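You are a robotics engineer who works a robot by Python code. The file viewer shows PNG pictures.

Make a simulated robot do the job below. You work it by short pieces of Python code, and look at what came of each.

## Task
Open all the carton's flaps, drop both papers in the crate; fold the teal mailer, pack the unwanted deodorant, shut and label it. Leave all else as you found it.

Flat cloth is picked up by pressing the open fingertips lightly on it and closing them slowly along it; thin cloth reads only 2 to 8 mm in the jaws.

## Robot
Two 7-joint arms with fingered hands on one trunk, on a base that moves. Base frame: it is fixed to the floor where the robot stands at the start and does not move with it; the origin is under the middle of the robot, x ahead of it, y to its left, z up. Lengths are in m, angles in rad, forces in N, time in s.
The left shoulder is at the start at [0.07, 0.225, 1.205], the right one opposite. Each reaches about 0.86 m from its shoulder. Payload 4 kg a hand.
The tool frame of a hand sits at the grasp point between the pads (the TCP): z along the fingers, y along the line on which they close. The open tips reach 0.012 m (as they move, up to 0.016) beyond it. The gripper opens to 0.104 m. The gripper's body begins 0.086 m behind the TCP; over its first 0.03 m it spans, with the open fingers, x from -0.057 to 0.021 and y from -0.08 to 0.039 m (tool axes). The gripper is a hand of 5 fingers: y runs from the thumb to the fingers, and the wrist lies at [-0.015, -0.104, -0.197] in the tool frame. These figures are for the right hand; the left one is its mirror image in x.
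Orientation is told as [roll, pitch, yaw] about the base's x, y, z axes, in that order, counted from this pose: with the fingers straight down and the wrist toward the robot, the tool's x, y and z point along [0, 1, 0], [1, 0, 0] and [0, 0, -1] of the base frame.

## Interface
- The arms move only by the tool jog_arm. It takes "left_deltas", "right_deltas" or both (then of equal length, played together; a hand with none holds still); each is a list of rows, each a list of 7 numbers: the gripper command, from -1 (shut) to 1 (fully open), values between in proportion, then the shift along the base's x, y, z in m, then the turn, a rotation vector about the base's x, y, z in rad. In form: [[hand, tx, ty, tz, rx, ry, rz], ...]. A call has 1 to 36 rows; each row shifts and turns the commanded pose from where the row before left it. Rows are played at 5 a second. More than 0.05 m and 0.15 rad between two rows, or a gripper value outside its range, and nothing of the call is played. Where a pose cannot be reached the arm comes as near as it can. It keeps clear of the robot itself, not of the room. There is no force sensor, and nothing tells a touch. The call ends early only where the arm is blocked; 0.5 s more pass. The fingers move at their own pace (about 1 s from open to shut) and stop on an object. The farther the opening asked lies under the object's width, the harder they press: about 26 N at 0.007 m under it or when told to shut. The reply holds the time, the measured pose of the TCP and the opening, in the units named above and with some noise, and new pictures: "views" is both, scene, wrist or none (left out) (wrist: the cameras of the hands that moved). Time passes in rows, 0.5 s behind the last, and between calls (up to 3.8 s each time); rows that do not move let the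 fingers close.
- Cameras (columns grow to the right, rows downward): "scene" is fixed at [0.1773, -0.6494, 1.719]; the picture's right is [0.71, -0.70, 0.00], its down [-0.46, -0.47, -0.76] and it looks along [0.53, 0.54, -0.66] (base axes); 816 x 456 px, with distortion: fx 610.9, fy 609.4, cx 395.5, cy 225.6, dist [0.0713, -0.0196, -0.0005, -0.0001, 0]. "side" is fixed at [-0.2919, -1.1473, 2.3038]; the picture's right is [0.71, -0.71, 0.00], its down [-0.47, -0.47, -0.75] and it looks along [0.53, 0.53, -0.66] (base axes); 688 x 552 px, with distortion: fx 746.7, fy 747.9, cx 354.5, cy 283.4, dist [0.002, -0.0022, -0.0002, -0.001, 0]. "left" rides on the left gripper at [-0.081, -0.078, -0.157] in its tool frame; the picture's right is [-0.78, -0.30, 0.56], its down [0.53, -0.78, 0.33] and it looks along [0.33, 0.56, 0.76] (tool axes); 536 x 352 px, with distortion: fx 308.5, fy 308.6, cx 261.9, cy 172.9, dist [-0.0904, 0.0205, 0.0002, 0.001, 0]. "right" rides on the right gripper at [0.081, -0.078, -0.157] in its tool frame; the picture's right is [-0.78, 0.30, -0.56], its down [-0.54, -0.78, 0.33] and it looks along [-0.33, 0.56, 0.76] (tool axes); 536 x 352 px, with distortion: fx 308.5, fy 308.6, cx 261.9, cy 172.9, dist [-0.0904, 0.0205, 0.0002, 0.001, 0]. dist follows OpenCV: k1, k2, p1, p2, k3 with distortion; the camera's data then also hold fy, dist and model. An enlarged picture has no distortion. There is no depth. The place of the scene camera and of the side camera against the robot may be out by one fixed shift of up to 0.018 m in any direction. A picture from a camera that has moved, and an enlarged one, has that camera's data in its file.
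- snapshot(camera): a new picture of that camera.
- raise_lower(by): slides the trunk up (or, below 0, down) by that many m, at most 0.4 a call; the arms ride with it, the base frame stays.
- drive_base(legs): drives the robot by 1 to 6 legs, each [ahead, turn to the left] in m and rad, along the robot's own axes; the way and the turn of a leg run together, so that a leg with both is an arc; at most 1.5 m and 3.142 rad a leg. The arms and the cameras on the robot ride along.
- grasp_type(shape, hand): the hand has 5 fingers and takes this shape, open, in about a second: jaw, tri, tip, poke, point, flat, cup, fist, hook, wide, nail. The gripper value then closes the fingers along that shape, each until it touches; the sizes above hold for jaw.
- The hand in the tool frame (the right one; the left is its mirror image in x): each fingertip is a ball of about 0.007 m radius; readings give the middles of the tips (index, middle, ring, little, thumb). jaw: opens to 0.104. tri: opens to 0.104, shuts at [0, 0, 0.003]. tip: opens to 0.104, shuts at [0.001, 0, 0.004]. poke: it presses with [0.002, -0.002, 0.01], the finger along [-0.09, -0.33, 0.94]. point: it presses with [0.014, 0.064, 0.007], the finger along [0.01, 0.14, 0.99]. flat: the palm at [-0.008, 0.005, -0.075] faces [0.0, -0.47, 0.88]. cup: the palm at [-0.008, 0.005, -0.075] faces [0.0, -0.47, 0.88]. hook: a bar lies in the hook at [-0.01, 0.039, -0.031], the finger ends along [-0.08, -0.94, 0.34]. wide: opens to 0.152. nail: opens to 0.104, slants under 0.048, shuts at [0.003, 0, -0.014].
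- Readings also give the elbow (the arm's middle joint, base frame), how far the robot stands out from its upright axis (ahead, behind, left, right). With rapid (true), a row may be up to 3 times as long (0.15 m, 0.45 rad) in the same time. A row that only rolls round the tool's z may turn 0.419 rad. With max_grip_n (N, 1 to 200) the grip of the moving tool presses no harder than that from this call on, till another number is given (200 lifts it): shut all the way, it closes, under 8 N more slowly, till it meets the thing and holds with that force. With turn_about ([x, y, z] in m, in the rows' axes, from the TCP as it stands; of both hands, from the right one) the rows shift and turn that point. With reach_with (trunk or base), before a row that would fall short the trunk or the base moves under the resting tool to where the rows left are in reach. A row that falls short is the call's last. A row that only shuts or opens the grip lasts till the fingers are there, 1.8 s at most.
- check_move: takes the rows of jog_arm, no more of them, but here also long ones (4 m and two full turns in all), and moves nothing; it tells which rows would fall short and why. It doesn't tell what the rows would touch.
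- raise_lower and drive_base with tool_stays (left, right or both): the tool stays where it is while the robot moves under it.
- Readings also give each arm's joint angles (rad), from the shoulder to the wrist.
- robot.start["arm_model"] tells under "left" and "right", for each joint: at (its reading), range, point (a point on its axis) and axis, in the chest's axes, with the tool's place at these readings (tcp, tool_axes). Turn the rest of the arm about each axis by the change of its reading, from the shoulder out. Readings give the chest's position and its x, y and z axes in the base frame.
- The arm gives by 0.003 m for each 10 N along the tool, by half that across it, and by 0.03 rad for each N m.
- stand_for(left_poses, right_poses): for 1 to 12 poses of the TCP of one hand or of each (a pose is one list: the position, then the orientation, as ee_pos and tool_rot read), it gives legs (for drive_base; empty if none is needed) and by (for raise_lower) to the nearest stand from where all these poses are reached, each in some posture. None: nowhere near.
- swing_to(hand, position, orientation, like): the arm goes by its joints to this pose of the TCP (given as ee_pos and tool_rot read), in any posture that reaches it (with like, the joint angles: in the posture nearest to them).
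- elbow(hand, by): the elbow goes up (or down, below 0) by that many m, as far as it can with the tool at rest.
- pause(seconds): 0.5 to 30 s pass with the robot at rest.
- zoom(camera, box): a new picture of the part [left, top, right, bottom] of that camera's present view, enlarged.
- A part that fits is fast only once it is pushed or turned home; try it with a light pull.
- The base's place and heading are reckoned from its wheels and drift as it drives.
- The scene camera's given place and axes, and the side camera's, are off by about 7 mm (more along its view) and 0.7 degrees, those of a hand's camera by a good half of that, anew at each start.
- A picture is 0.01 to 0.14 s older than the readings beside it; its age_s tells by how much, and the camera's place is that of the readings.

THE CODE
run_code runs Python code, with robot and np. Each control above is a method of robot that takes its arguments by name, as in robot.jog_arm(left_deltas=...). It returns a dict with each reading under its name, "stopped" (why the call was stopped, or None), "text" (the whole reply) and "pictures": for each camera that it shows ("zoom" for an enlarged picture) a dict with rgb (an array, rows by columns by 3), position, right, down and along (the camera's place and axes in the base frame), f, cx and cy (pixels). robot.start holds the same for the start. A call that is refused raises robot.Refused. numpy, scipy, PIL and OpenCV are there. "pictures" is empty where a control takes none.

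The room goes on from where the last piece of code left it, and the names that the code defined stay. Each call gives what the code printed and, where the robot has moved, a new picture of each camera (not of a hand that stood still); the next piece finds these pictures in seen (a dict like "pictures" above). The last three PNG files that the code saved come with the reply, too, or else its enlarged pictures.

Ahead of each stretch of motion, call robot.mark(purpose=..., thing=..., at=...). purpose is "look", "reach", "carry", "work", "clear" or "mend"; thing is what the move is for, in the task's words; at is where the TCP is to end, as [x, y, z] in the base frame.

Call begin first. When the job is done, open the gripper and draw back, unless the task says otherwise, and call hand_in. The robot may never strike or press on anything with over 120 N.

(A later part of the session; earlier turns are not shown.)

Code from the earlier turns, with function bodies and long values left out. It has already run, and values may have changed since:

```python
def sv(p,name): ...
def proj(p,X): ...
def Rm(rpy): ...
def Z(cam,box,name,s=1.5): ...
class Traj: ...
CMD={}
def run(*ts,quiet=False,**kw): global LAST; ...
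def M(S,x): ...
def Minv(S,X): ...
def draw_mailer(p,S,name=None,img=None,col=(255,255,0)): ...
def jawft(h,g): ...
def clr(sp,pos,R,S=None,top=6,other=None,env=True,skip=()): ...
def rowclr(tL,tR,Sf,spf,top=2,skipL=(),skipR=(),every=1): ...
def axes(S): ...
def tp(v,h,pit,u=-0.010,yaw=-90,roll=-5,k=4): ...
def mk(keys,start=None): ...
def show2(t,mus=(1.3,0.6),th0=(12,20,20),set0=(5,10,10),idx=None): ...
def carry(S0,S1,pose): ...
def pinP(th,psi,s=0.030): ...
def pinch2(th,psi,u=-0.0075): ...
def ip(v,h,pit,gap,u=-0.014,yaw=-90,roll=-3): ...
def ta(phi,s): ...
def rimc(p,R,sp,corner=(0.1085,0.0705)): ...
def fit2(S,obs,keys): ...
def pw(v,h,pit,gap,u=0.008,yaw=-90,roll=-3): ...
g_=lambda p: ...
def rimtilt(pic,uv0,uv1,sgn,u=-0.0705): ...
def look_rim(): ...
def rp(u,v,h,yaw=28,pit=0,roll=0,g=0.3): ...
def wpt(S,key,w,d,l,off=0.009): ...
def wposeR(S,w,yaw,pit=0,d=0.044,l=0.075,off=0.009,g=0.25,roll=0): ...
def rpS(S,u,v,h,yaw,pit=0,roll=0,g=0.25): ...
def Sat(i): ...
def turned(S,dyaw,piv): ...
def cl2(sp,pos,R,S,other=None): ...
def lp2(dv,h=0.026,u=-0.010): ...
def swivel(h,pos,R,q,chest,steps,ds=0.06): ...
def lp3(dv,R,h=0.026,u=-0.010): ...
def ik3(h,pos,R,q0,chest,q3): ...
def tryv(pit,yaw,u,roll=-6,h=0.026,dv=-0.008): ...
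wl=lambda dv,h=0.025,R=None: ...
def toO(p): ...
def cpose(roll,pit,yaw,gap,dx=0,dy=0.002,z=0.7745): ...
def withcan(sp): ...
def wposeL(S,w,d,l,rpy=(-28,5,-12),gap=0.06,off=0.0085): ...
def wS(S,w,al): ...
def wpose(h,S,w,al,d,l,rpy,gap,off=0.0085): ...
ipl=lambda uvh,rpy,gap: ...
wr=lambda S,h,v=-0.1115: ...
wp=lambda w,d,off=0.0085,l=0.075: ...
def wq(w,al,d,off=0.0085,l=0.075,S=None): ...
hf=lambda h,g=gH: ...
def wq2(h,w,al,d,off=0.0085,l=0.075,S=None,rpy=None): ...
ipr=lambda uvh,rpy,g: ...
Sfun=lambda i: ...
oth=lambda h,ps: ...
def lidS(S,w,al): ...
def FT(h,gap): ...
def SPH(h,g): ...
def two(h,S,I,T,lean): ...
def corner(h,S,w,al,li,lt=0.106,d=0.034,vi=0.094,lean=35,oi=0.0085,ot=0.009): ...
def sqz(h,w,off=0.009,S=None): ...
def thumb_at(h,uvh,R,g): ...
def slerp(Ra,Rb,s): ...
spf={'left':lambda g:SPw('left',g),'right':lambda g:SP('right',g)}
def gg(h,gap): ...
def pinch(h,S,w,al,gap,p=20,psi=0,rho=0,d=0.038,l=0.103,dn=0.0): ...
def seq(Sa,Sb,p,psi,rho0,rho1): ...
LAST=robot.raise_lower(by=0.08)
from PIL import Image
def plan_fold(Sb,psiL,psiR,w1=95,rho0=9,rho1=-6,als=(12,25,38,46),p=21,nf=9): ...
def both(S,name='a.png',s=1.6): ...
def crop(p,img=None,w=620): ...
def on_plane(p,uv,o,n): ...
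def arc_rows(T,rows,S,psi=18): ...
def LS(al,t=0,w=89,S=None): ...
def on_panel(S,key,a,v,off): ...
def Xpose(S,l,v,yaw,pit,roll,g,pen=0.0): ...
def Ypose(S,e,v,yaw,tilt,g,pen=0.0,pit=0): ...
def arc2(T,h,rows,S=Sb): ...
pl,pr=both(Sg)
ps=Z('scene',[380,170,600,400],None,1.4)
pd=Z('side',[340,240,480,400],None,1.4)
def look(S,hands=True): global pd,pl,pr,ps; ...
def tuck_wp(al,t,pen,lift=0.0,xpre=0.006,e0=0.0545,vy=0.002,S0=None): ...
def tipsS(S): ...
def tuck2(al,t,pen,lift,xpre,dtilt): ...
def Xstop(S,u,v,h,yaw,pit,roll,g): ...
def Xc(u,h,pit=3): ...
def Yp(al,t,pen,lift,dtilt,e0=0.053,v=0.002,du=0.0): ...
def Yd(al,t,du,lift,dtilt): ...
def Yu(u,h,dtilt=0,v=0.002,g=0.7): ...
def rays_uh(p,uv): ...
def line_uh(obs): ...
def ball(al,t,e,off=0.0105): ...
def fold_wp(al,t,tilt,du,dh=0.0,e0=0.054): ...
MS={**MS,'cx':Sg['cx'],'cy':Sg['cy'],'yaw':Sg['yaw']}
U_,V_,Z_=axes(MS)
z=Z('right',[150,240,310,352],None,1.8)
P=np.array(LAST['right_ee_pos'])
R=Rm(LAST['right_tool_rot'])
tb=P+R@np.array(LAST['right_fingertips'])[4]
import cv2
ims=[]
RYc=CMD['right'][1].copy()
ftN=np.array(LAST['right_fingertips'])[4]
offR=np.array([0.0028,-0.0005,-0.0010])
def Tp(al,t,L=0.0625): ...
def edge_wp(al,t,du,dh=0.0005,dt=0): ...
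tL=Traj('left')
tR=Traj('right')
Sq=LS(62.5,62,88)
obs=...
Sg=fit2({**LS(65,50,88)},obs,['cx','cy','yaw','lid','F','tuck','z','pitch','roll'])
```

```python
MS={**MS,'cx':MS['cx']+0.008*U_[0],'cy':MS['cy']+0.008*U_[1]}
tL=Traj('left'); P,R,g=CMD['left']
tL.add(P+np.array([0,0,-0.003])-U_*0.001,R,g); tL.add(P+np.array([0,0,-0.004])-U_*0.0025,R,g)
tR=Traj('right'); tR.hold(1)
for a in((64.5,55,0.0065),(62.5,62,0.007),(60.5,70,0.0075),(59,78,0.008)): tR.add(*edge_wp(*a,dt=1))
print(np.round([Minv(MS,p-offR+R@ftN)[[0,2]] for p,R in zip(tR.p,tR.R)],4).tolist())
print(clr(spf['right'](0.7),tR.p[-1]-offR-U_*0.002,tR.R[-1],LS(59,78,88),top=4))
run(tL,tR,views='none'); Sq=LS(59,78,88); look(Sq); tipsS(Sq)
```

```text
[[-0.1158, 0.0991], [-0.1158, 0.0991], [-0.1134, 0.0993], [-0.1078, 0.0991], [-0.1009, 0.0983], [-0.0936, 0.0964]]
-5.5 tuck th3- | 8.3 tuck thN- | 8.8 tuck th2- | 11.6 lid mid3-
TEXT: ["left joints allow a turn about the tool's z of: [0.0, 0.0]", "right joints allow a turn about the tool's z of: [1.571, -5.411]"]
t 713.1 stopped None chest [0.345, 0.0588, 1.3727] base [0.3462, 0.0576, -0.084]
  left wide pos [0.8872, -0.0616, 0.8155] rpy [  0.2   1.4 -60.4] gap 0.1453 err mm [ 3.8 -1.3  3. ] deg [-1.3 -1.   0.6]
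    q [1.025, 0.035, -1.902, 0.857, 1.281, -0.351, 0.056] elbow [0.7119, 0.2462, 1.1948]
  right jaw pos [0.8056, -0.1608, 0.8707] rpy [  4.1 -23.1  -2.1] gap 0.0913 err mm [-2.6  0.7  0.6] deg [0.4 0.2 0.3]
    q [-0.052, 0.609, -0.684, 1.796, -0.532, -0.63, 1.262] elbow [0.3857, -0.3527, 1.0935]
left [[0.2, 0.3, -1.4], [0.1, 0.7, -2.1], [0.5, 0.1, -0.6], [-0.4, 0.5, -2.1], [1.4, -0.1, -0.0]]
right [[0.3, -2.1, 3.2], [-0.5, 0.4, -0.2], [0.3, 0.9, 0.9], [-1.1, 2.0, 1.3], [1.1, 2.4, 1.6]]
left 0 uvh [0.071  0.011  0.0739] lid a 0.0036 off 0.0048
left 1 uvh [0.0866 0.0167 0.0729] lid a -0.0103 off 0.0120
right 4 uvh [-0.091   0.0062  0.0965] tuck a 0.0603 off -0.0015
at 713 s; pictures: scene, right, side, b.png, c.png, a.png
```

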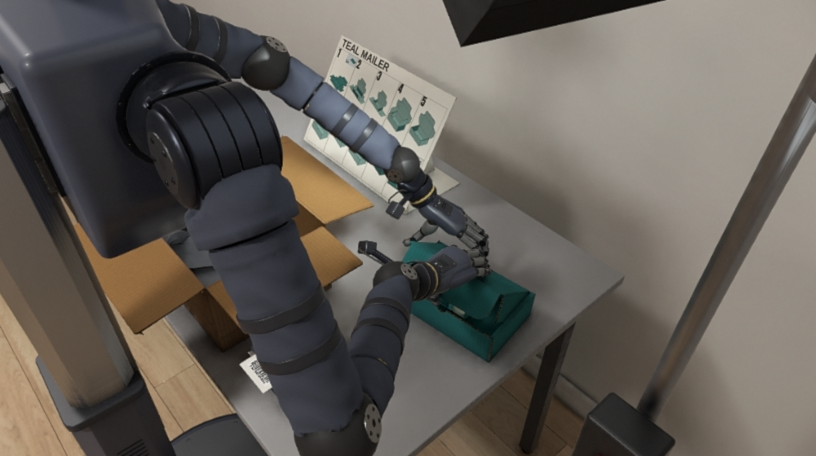

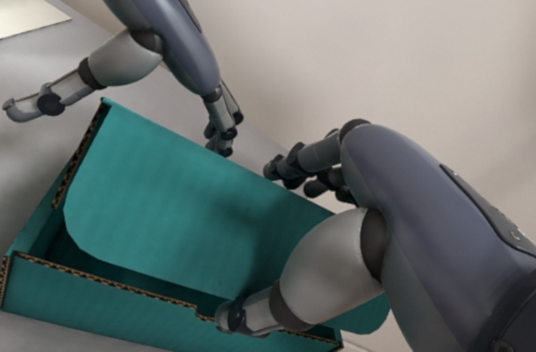

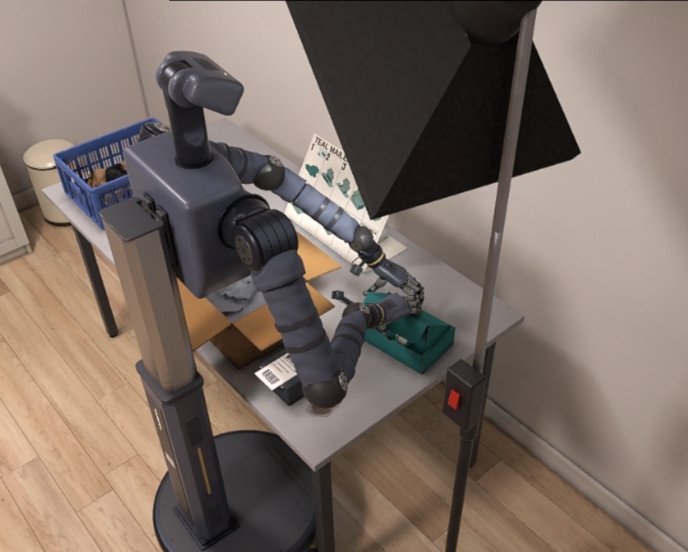

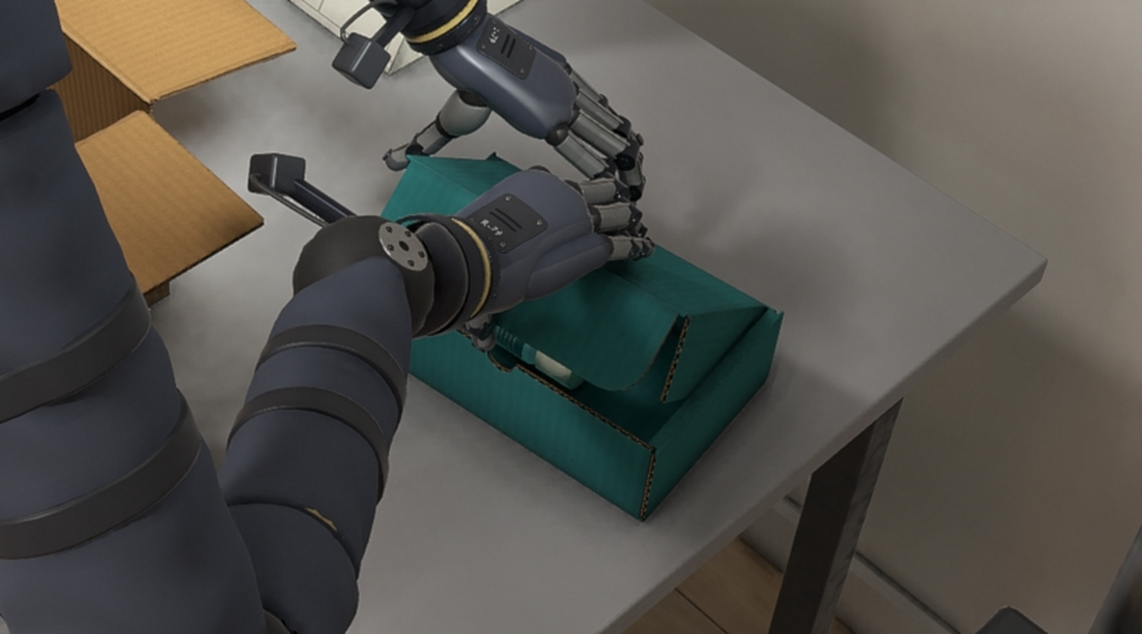

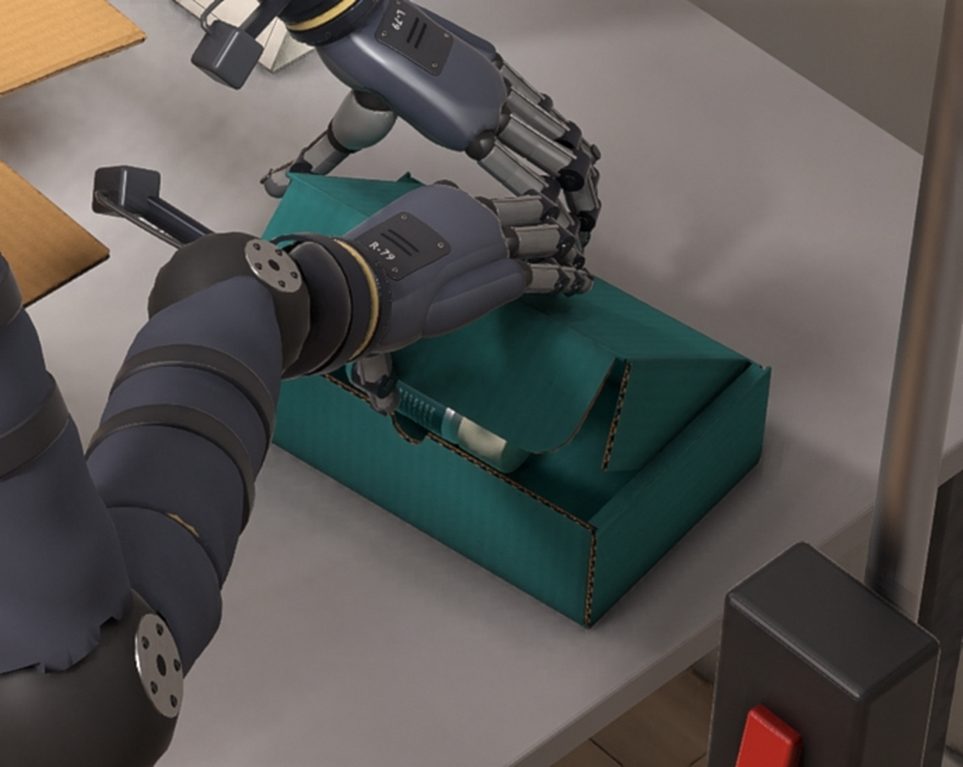

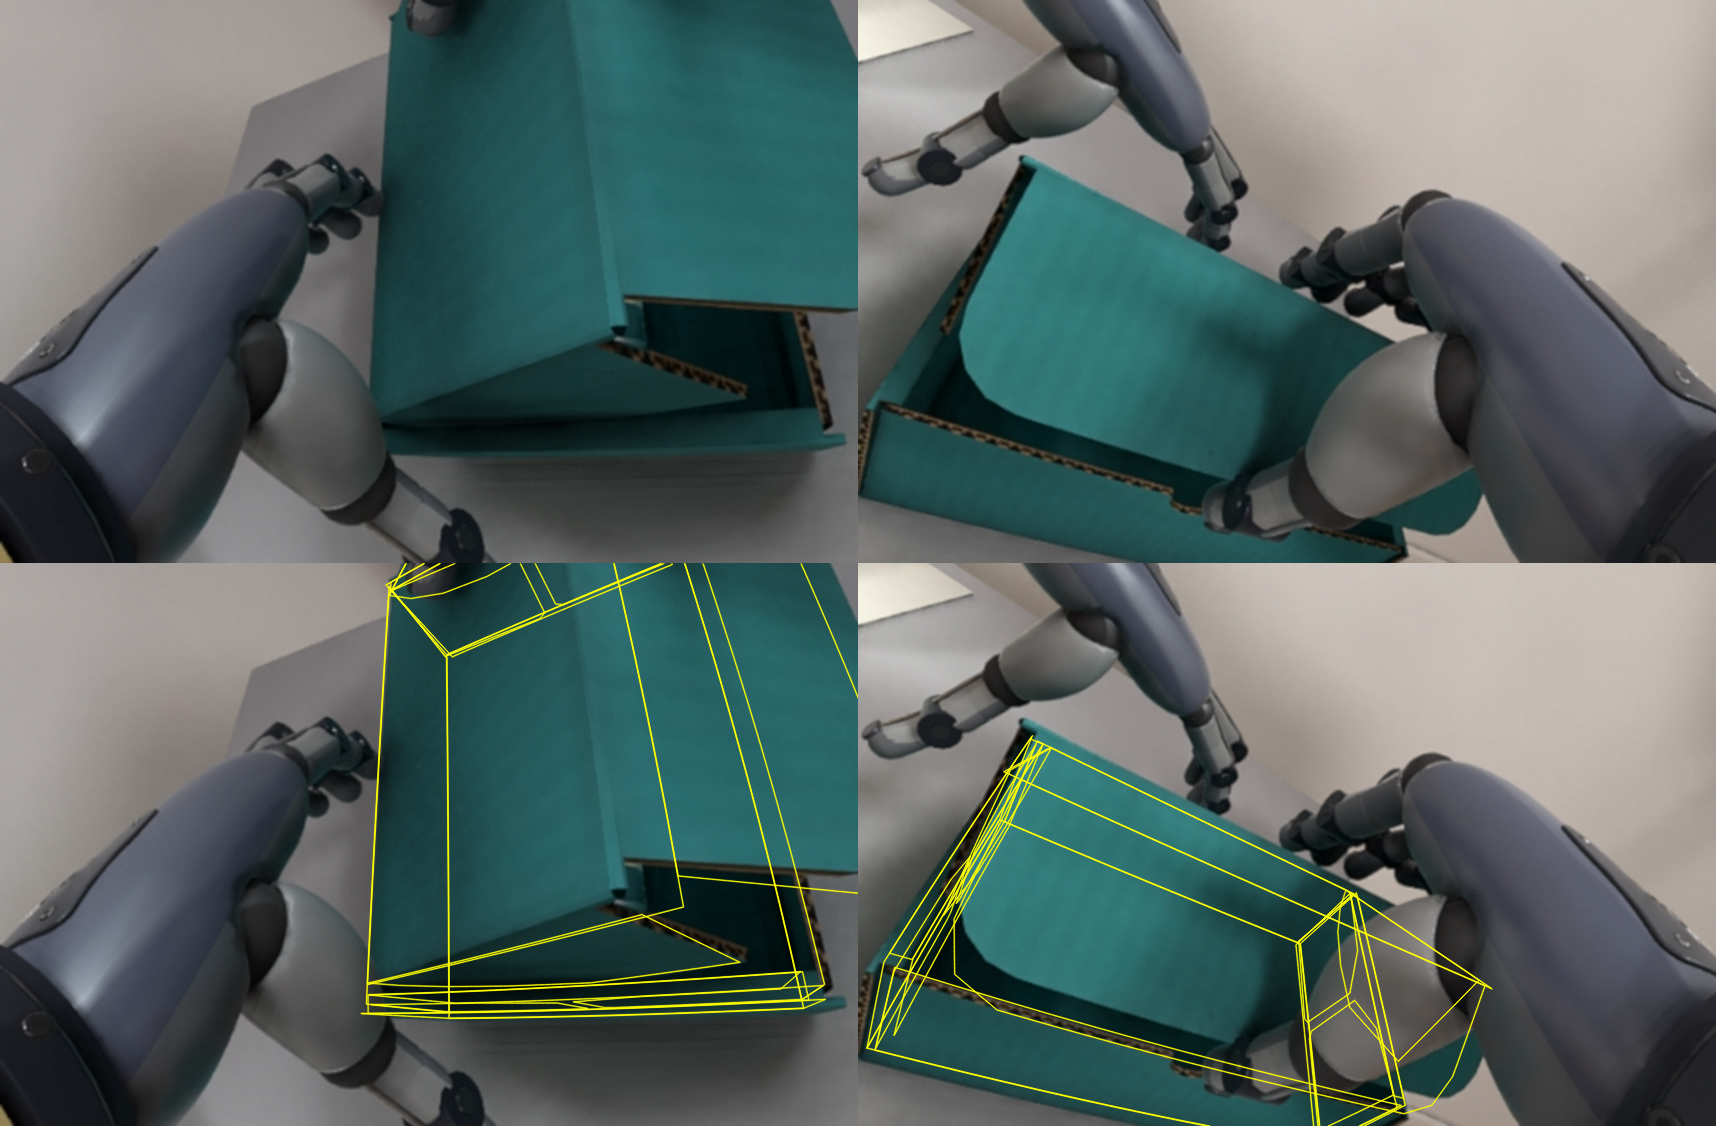

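```python
obs=[(ps,(653,450),'F',0.068,0.1125),(ps,(643,519),'R',0,-0.074),(ps,(783,312),'R',0.068,0.074),(ps,(768,378),'R',0,0.074),(ps,(494,153),'L',0.068,-0.074),
     (pd,(594,530),'F',0.068,0.1125),(pd,(589,626),'R',0,-0.074),(pd,(771,367),'R',0.068,0.074),(pd,(760,460),'R',0,0.074),(pd,(409,173),'L',0.068,-0.074),
     (ps,(684,316),'lid',0.143,-0.105),(pd,(623,360),'lid',0.143,-0.105),(ps,(408,156),'lid',0.143,0.105),(pd,(290,174),'lid',0.143,0.105),(pr,(1023-858,159),'lid',0.143,0.105),(pr,(879-858,405),'F',0.068,-0.1125),(pl,(618,330),'lid',0.143,0.105),(pl,(391,17),'R',0.068,0.074),
     (ps,(605,389),'tuck',0.062,-0.08),(pd,(527,452),'tuck',0.062,-0.08),(pr,(1013-858,413),'tuck',0.062,0.08)]
Sg=fit2({**LS(52,70,88)},obs,['cx','cy','yaw','lid','F','tuck','z','pitch','roll']); 
Sg=fit2({**Sg,'z':0.7513,'pitch':0,'roll':0},obs,['cx','cy','yaw','lid','F','tuck']); tipsS(Sg)
print('tip in box',np.round(Minv(Sg,on_panel(Sg,'tuck',0.0625,0,0)),4))
P=np.array(LAST['right_ee_pos']); R=Rm(LAST['right_tool_rot'])
print(clr(spf['right'](0.7),P,R,Sg,top=8))
print([np.round(Minv(Sg,P+R@np.array(f)),4).tolist() for f in LAST['right_fingertips']])
z=Z('side',[365,315,415,355],None,1.4); sv(z,'a.png'); Image.fromarray(draw_mailer(z,Sg)).save('b.png'); z2=Z('right',[170,230,330,352],None,1.8); sv(z2,'c.png')
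```

```text
{'cx': 0.849, 'cy': -0.153, 'yaw': 6.5559, 'lid': 51.1156, 'F': 88.7967, 'tuck': 78.9339, 'z': 0.7525, 'pitch': 0.2656, 'roll': 0.0603} [-1.  0.  1. -0. -1. -0. -3.  2.  2. -1. -3.  0.  1. -1. -2. -0. -2. -0.  0. -1.  5.  2.  5.  2.  0.  1. -2.  1.  2. -0.  8.  3.  3.  2. -1.  0. -3. -0. -2. -1. -1. -5.]
{'cx': 0.8494, 'cy': -0.153, 'yaw': 6.6215, 'lid': 50.6188, 'F': 89.5295, 'tuck': 78.8974} [-1.  1.  1.  1. -1.  0. -2.  2.  1.  0. -2.  1.  1.  0. -2.  0. -2.  0. -0.  1.  5.  1.  5.  1.  0.  1. -1.  1.  1.  0.  9.  4.  2.  4. -0.  1. -3. -1. -2. -1. -1. -5.]
left 0 uvh [0.0739 0.0112 0.0739] lid a 0.0018 off 0.0061
left 1 uvh [0.0895 0.017  0.0729] lid a -0.0112 off 0.0148
right 4 uvh [-0.088   0.0053  0.0965] tuck a 0.0731 off -0.0131
tip in box [-0.0888  0.      0.1133]
-3.2 tuck th2- | -2.5 tuck th3- | 3.4 lid mid3- | 4.0 lid ring3- | 5.9 lid idx3- | 8.9 lid lit3- | 10.3 lid midN- | 11.5 lid ringN-
[[0.0035, -0.0032, 0.1333], [0.0026, -0.0212, 0.1354], [0.0009, -0.0373, 0.1377], [-0.0093, -0.0537, 0.1522], [-0.088, 0.0053, 0.0965]]
at 713 s; pictures: a.png, b.png, c.png
```

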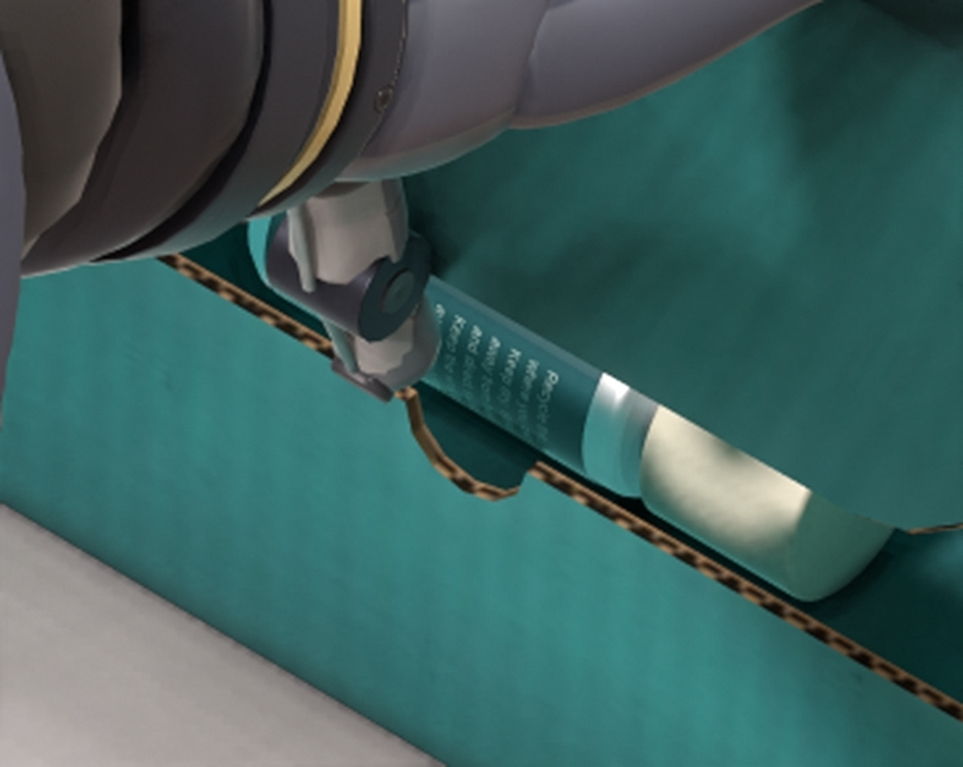

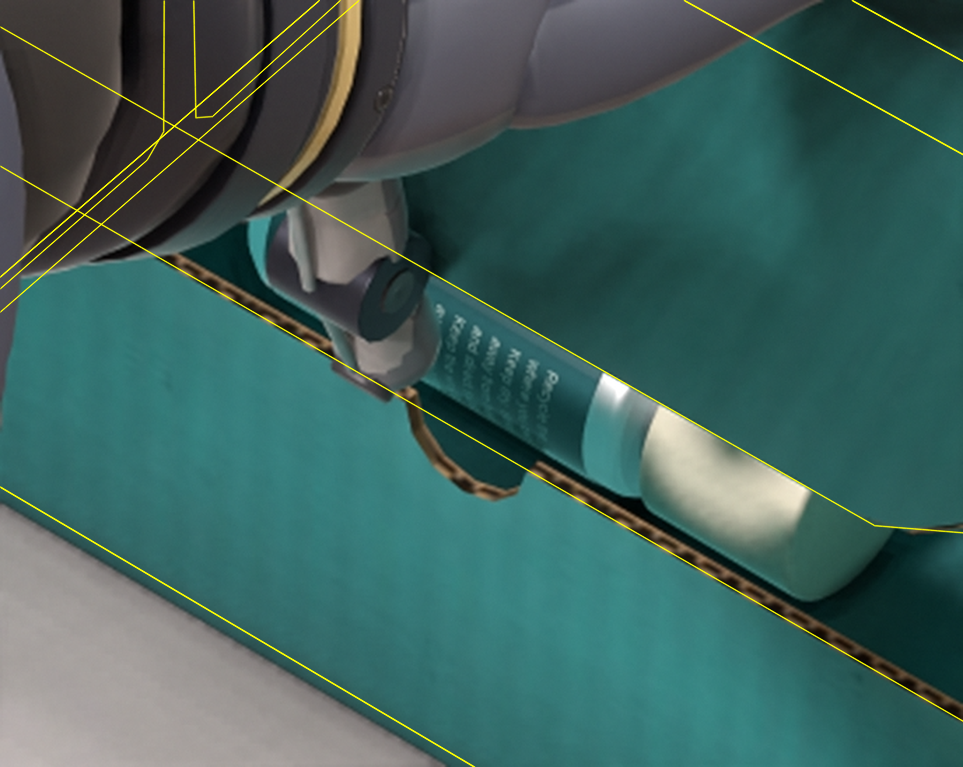

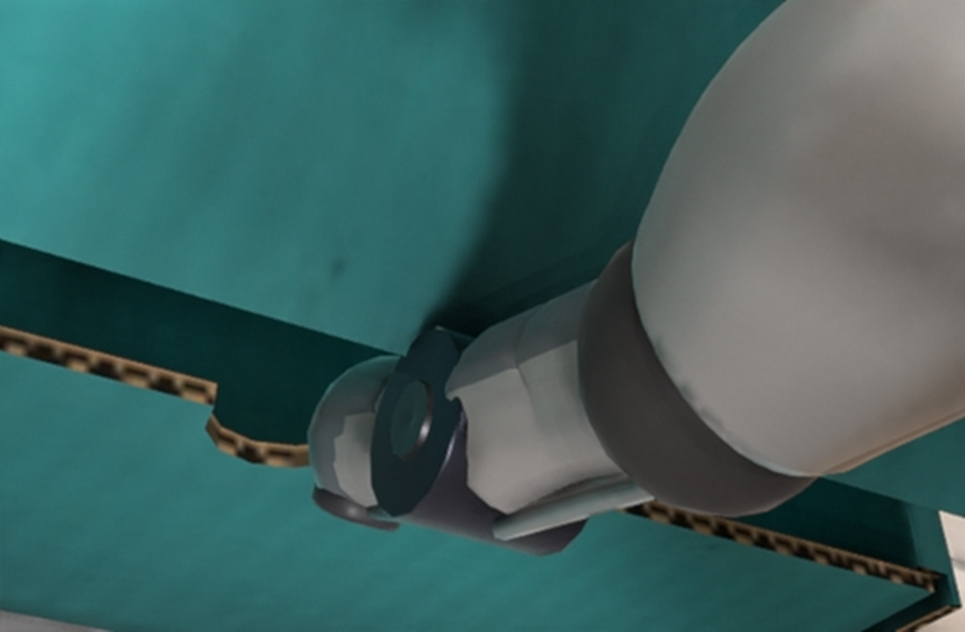

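```python
MS={**MS,'cx':Sg['cx'],'cy':Sg['cy'],'yaw':Sg['yaw']}; U_,V_,Z_=axes(MS)
Pc,Rcur,_=CMD['right']; T0=Tp(52.6,79)
tR=Traj('right'); Sl=[LS(52.6,79,88)]
for al,t,du,dh in((52.6,86,0.001,0.0),(52.6,95,0.0015,0.0),(52.6,103,0.002,0.0005),(52.6,108,0.002,0.001)):
    d=Tp(al,t)-T0; tR.add(Pc+U_*(d[0]+du)+Z_*(d[1]+dh),Rcur,0.7); Sl.append(LS(al,t,88))
for i in range(len(tR.p)): print(np.round(Minv(MS,tR.p[i]-offR+Rcur@np.array(LAST['right_fingertips'][4])),4),clr(spf['right'](0.7),tR.p[i]-offR,Rcur,Sl[i],top=5,skip=('tuck',),other=(spf['left'](0.9),np.array(LAST['left_ee_pos']),Rm(LAST['left_tool_rot']))))
run(tR,views='none'); Sq=Sl[-1]; look(Sq); tipsS(Sq); print(np.round((np.array(LAST['left_ee_pos'])-CMD['left'][0])*1000,1))
```

```text
[-0.0882  0.0053  0.0968] 3.6 lid mid3- | 4.3 lid ring3- | 6.1 lid idx3- | 9.2 lid lit3- | 10.5 lid midN-
[-0.0818  0.0053  0.0914] 3.2 lid mid3- | 3.9 lid ring3- | 5.7 lid idx3- | 8.8 lid lit3- | 10.2 lid midN-
[-0.0734  0.0053  0.0855] 3.6 lid mid3- | 4.3 lid ring3- | 6.1 lid idx3- | 9.2 lid lit3- | 9.5 F th3-
[-0.0653  0.0053  0.0818] 4.9 F thN- | 5.7 lid mid3- | 6.4 lid ring3- | 7.1 F th3+ | 8.2 lid idx3-
[-0.0602  0.0053  0.0803] 5.3 F thN+ | 7.5 lid mid3- | 8.2 lid ring3- | 8.6 F th3+ | 10.0 lid idx3-
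TEXT: ["right joints allow a turn about the tool's z of: [1.396, -5.411]"]
t 714.5 stopped None chest [0.3449, 0.0588, 1.3732] base [0.3462, 0.0576, -0.084]
  right jaw pos [0.8322, -0.1559, 0.8544] rpy [  3.7 -23.4  -1.9] gap 0.0919 err mm [-3.8  2.3  0.8] deg [ 0.  -0.1  0.2]
    q [0.026, 0.55, -0.71, 1.667, -0.552, -0.586, 1.272] elbow [0.4095, -0.3345, 1.084]
left [[-0.4, 0.4, -1.2], [0.1, 0.7, -2.1], [0.5, 0.1, -0.6], [-0.4, 0.5, -2.1], [1.4, -0.1, -0.0]]
right [[0.3, -2.1, 3.2], [-0.5, 0.4, -0.2], [0.3, 0.9, 0.9], [-1.1, 2.0, 1.3], [-0.6, 0.1, 0.6]]
left 0 uvh [0.0731 0.0109 0.075 ] lid a 0.0031 off 0.0065
left 1 uvh [0.0892 0.0171 0.0743] lid a -0.0101 off 0.0157
right 4 uvh [-0.0636  0.0056  0.0799] tuck a 0.0779 off -0.0045
[ 3.5 -1.3  4. ]
at 714 s; pictures: scene, right, side, b.png, c.png, a.png
```

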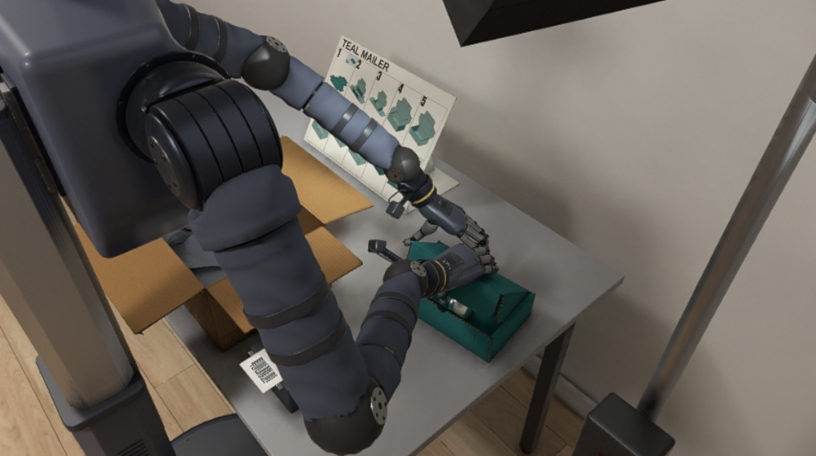

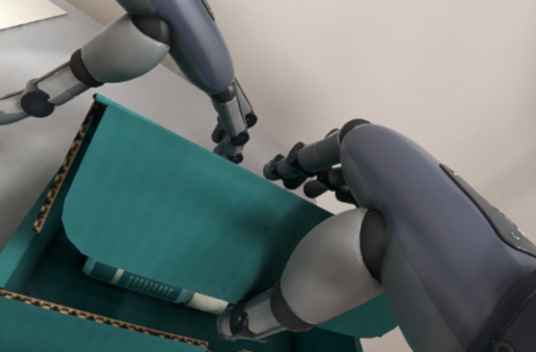

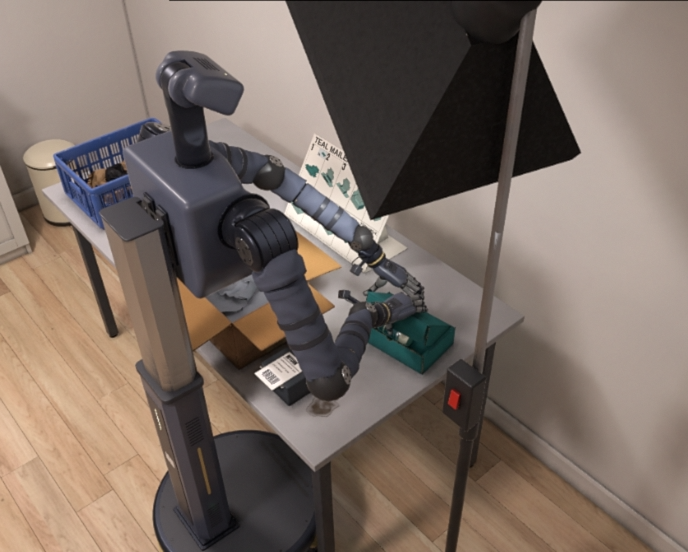

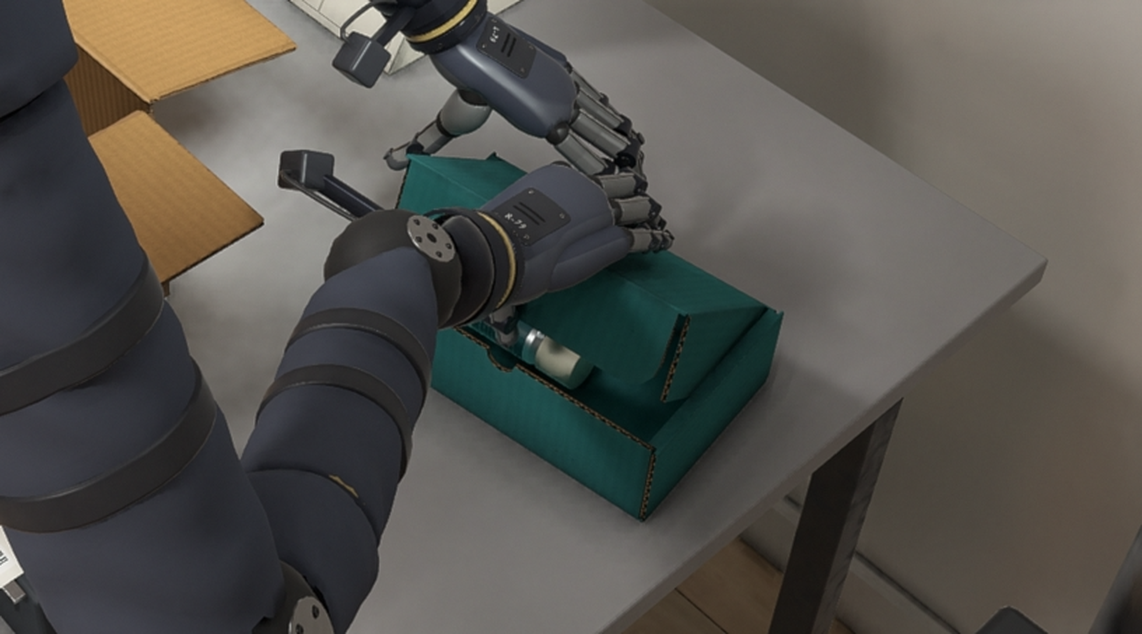

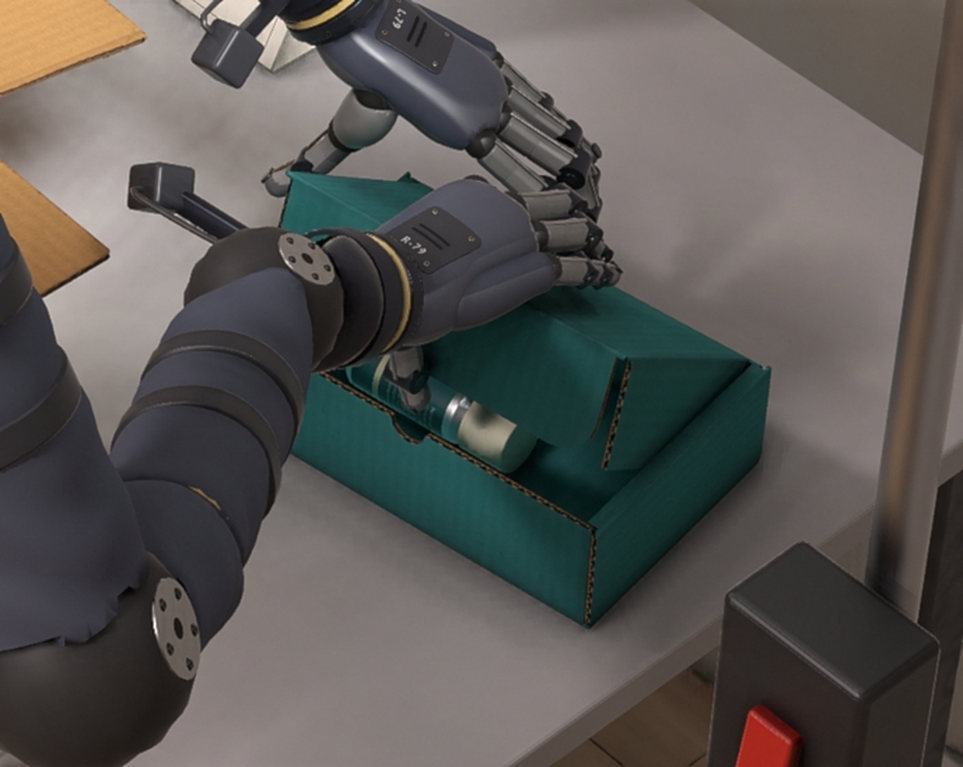

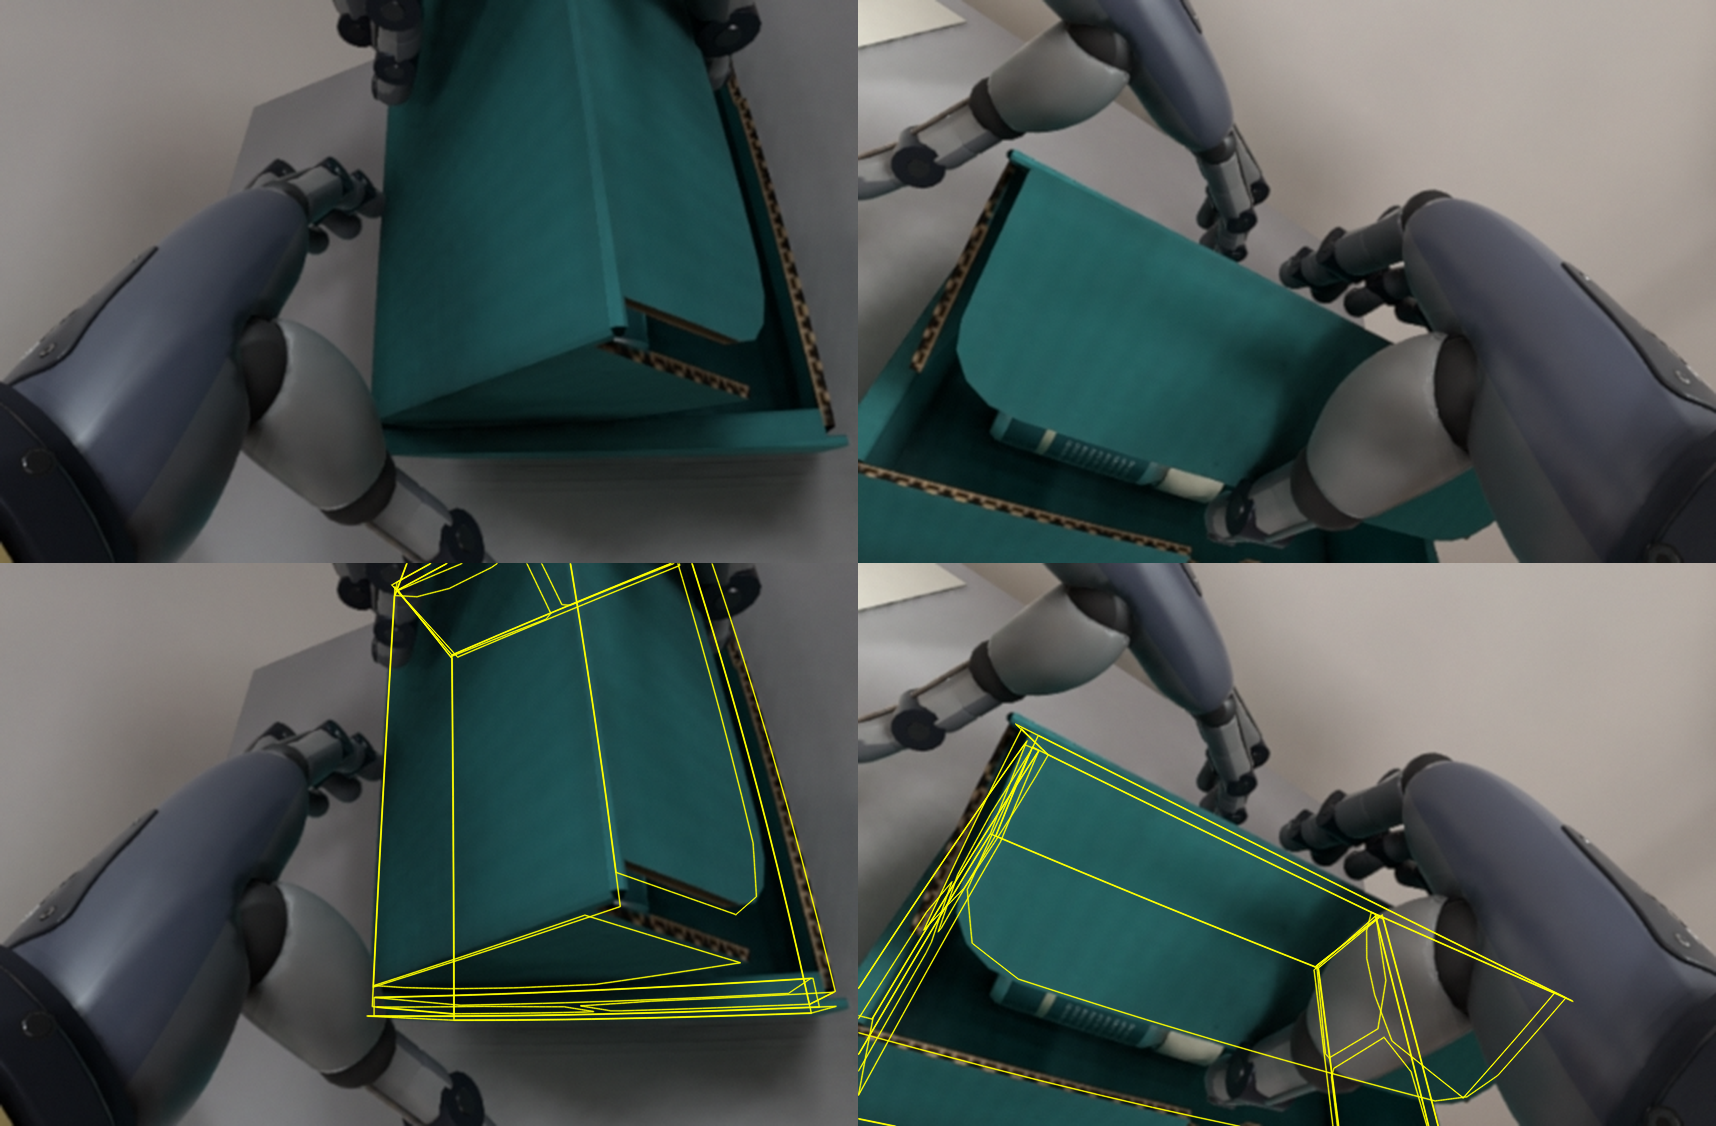

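```python
import inspect
print(MS)
look(LS(52.6,107,88))
```

```text
{'cx': np.float64(0.8493579731712726), 'cy': np.float64(-0.15298814344201067), 'yaw': np.float64(6.621466210551201), 'z': 0.7513, 'roll': 0, 'pitch': 0, 'F': 89.5, 'B': 92, 'lid': -2, 'tuck': 0, 'wL': 48, 'wR': 48, 'eFL': 90, 'eFR': 90, 'eBL': 90, 'eBR': 90, 'L': np.float64(89.53796499644324), 'L1': 86, 'L2': 94, 'R': 90, 'R1': 90, 'R2': 90}
left [[-0.4, 0.4, -1.2], [0.1, 0.7, -2.1], [0.5, 0.1, -0.6], [-0.4, 0.5, -2.1], [1.4, -0.1, -0.0]]
right [[0.3, -2.1, 3.2], [-0.5, 0.4, -0.2], [0.3, 0.9, 0.9], [-1.1, 2.0, 1.3], [-0.6, 0.1, 0.6]]
at 714 s; pictures: b.png, c.png, a.png
```

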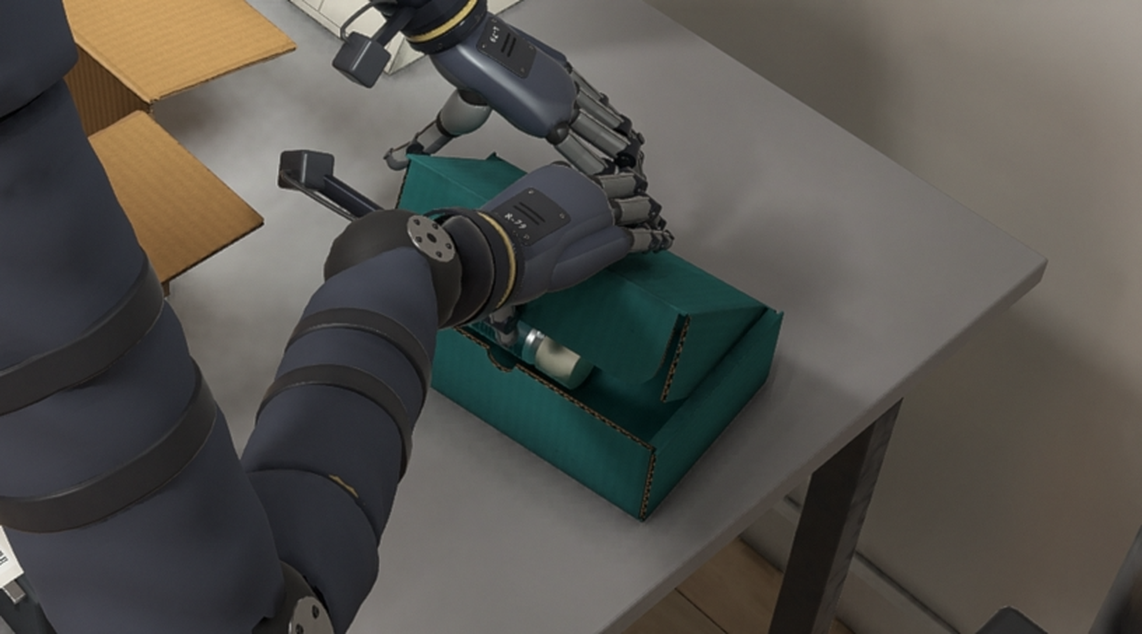

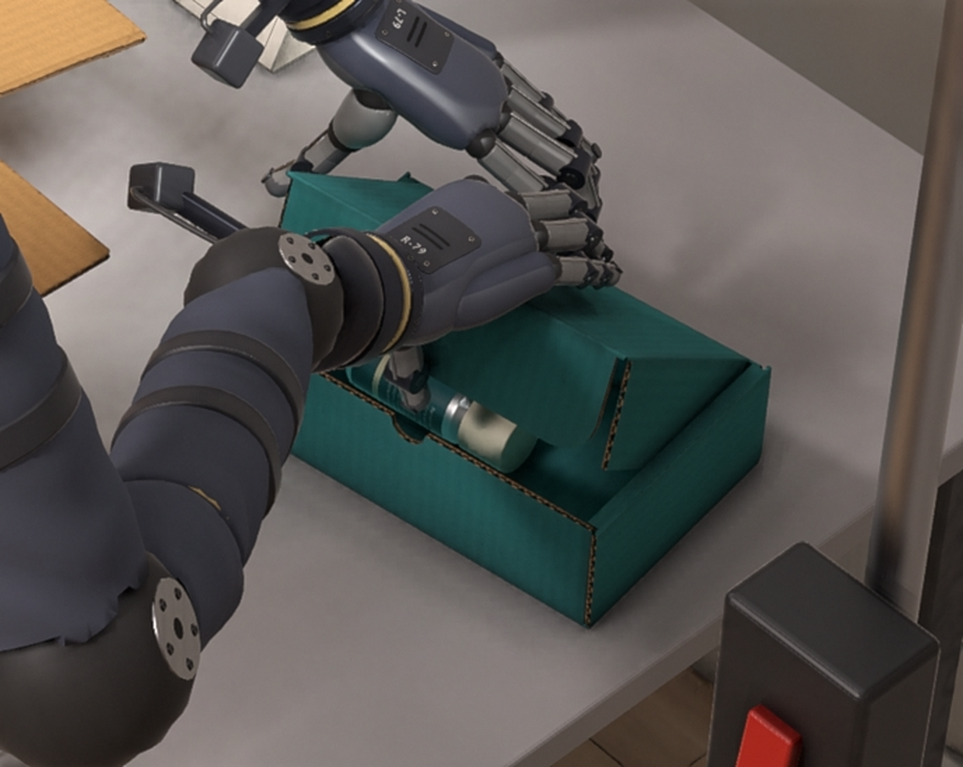

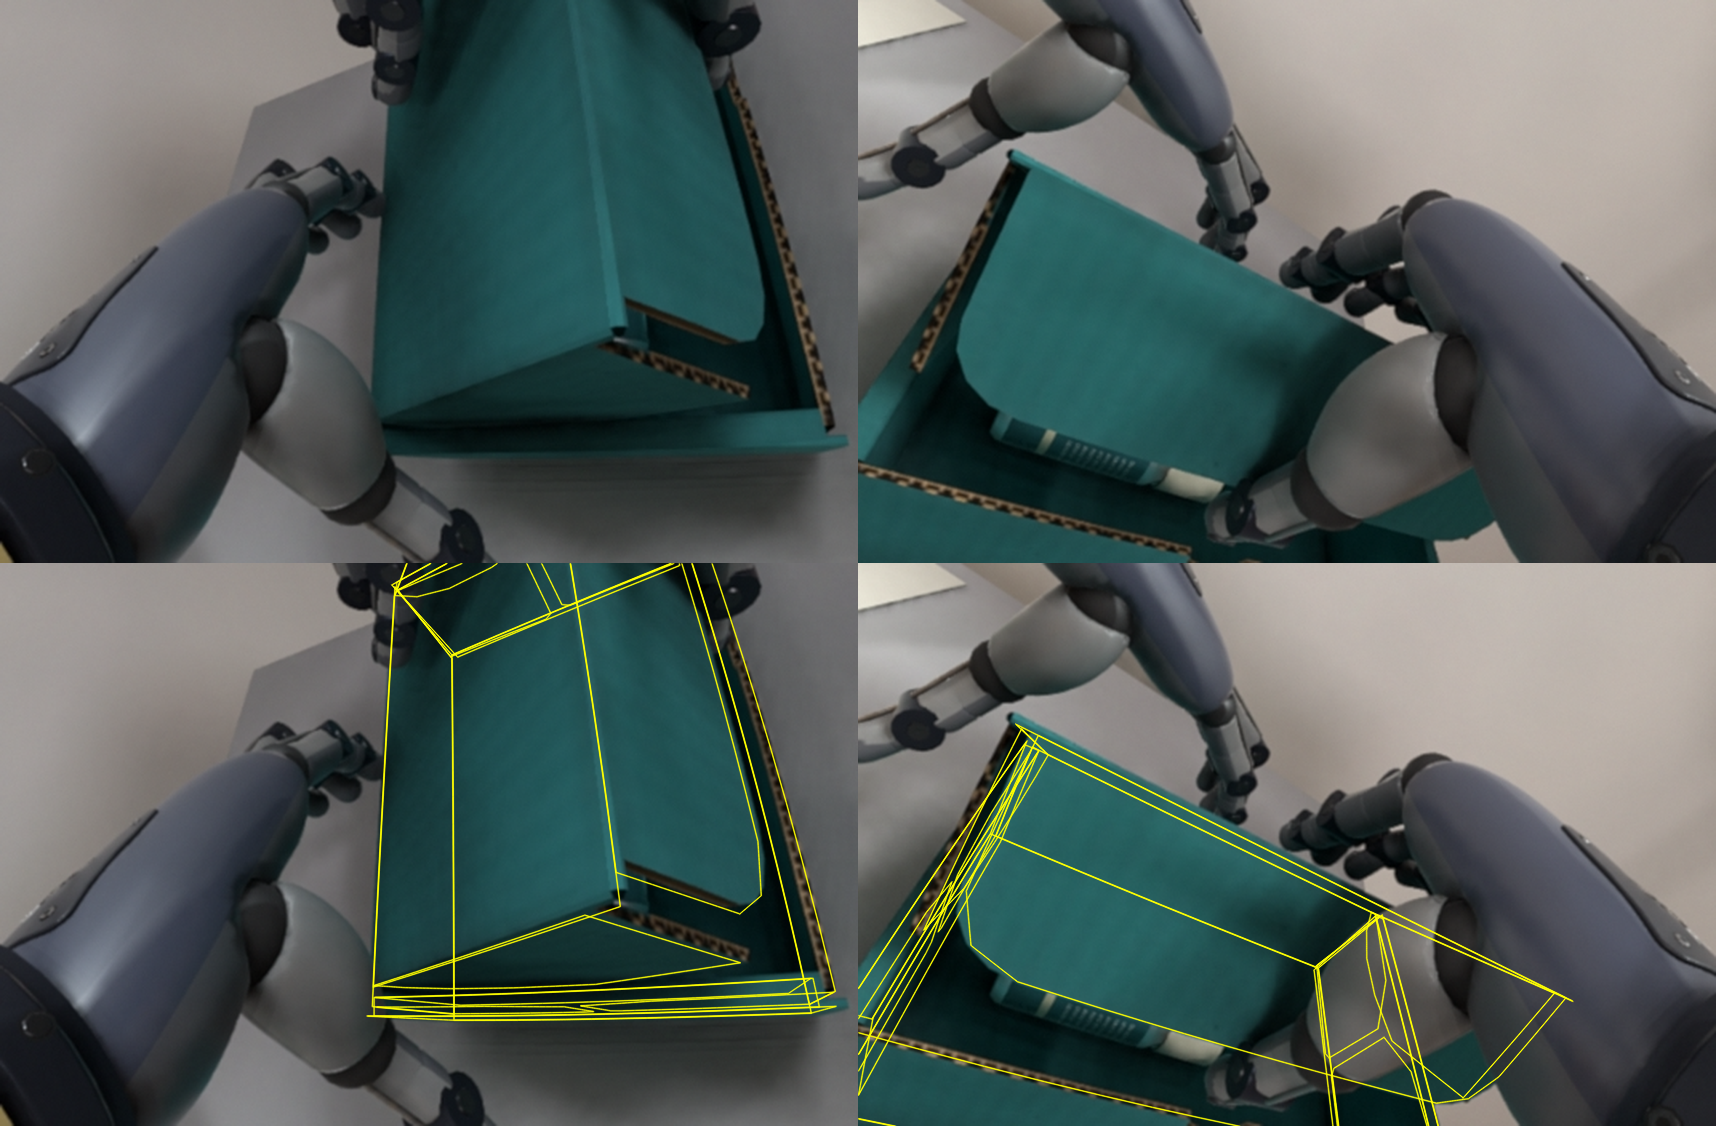

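```python
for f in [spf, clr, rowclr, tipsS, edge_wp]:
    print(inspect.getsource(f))
print(ftN, RYc, CMD['right'])
print(np.round(np.array(jawft('right',0.7)),4))
print(tipsS(MS))
p1=Z('left',[400,0,536,90],'a.png',1.0)
p2=Z('side',[375,310,420,350],'b.png',1.0)
p3=Z('right',[170,200,400,352],'c.png',1.0)
```

```text
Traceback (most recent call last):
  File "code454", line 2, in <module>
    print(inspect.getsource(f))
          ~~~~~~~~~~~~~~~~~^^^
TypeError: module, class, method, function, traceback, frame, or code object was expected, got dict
at 714 s; pictures: none, as the robot has not moved
```

```python
print(ftN, RYc, CMD['right'])
print(np.round(np.array(jawft('right',0.7)),4))
print(tipsS(MS))
p1=Z('left',[400,0,536,90],'a.png',1.0)
p2=Z('side',[375,310,420,350],'b.png',1.0)
p3=Z('right',[170,200,400,352],'c.png',1.0)
```

```text
[-0.0004 -0.052   0.003 ] [[ 0.0135  0.9244  0.3813]
 [ 0.9983 -0.034   0.047 ]
 [ 0.0564  0.38   -0.9233]] [array([ 0.836 , -0.1582,  0.8536]), array([[ 0.0125,  0.9177,  0.3972],
       [ 0.9982, -0.0348,  0.049 ],
       [ 0.0588,  0.3959, -0.9164]]), 0.7]
[[ 0.006   0.0512  0.0032]
 [-0.011   0.0512  0.004 ]
 [-0.0278  0.0522  0.    ]
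 [-0.0428  0.05   -0.018 ]
 [ 0.     -0.0522  0.0022]]
left 0 uvh [0.0731 0.0109 0.075 ] lid a 0.0070 off 0.0015
left 1 uvh [0.0892 0.0171 0.0743] lid a 0.0063 off 0.0176
right 4 uvh [-0.0636  0.0056  0.0799] tuck a -0.1311 off -0.1353
None
at 714 s; pictures: a.png, b.png, c.png
```

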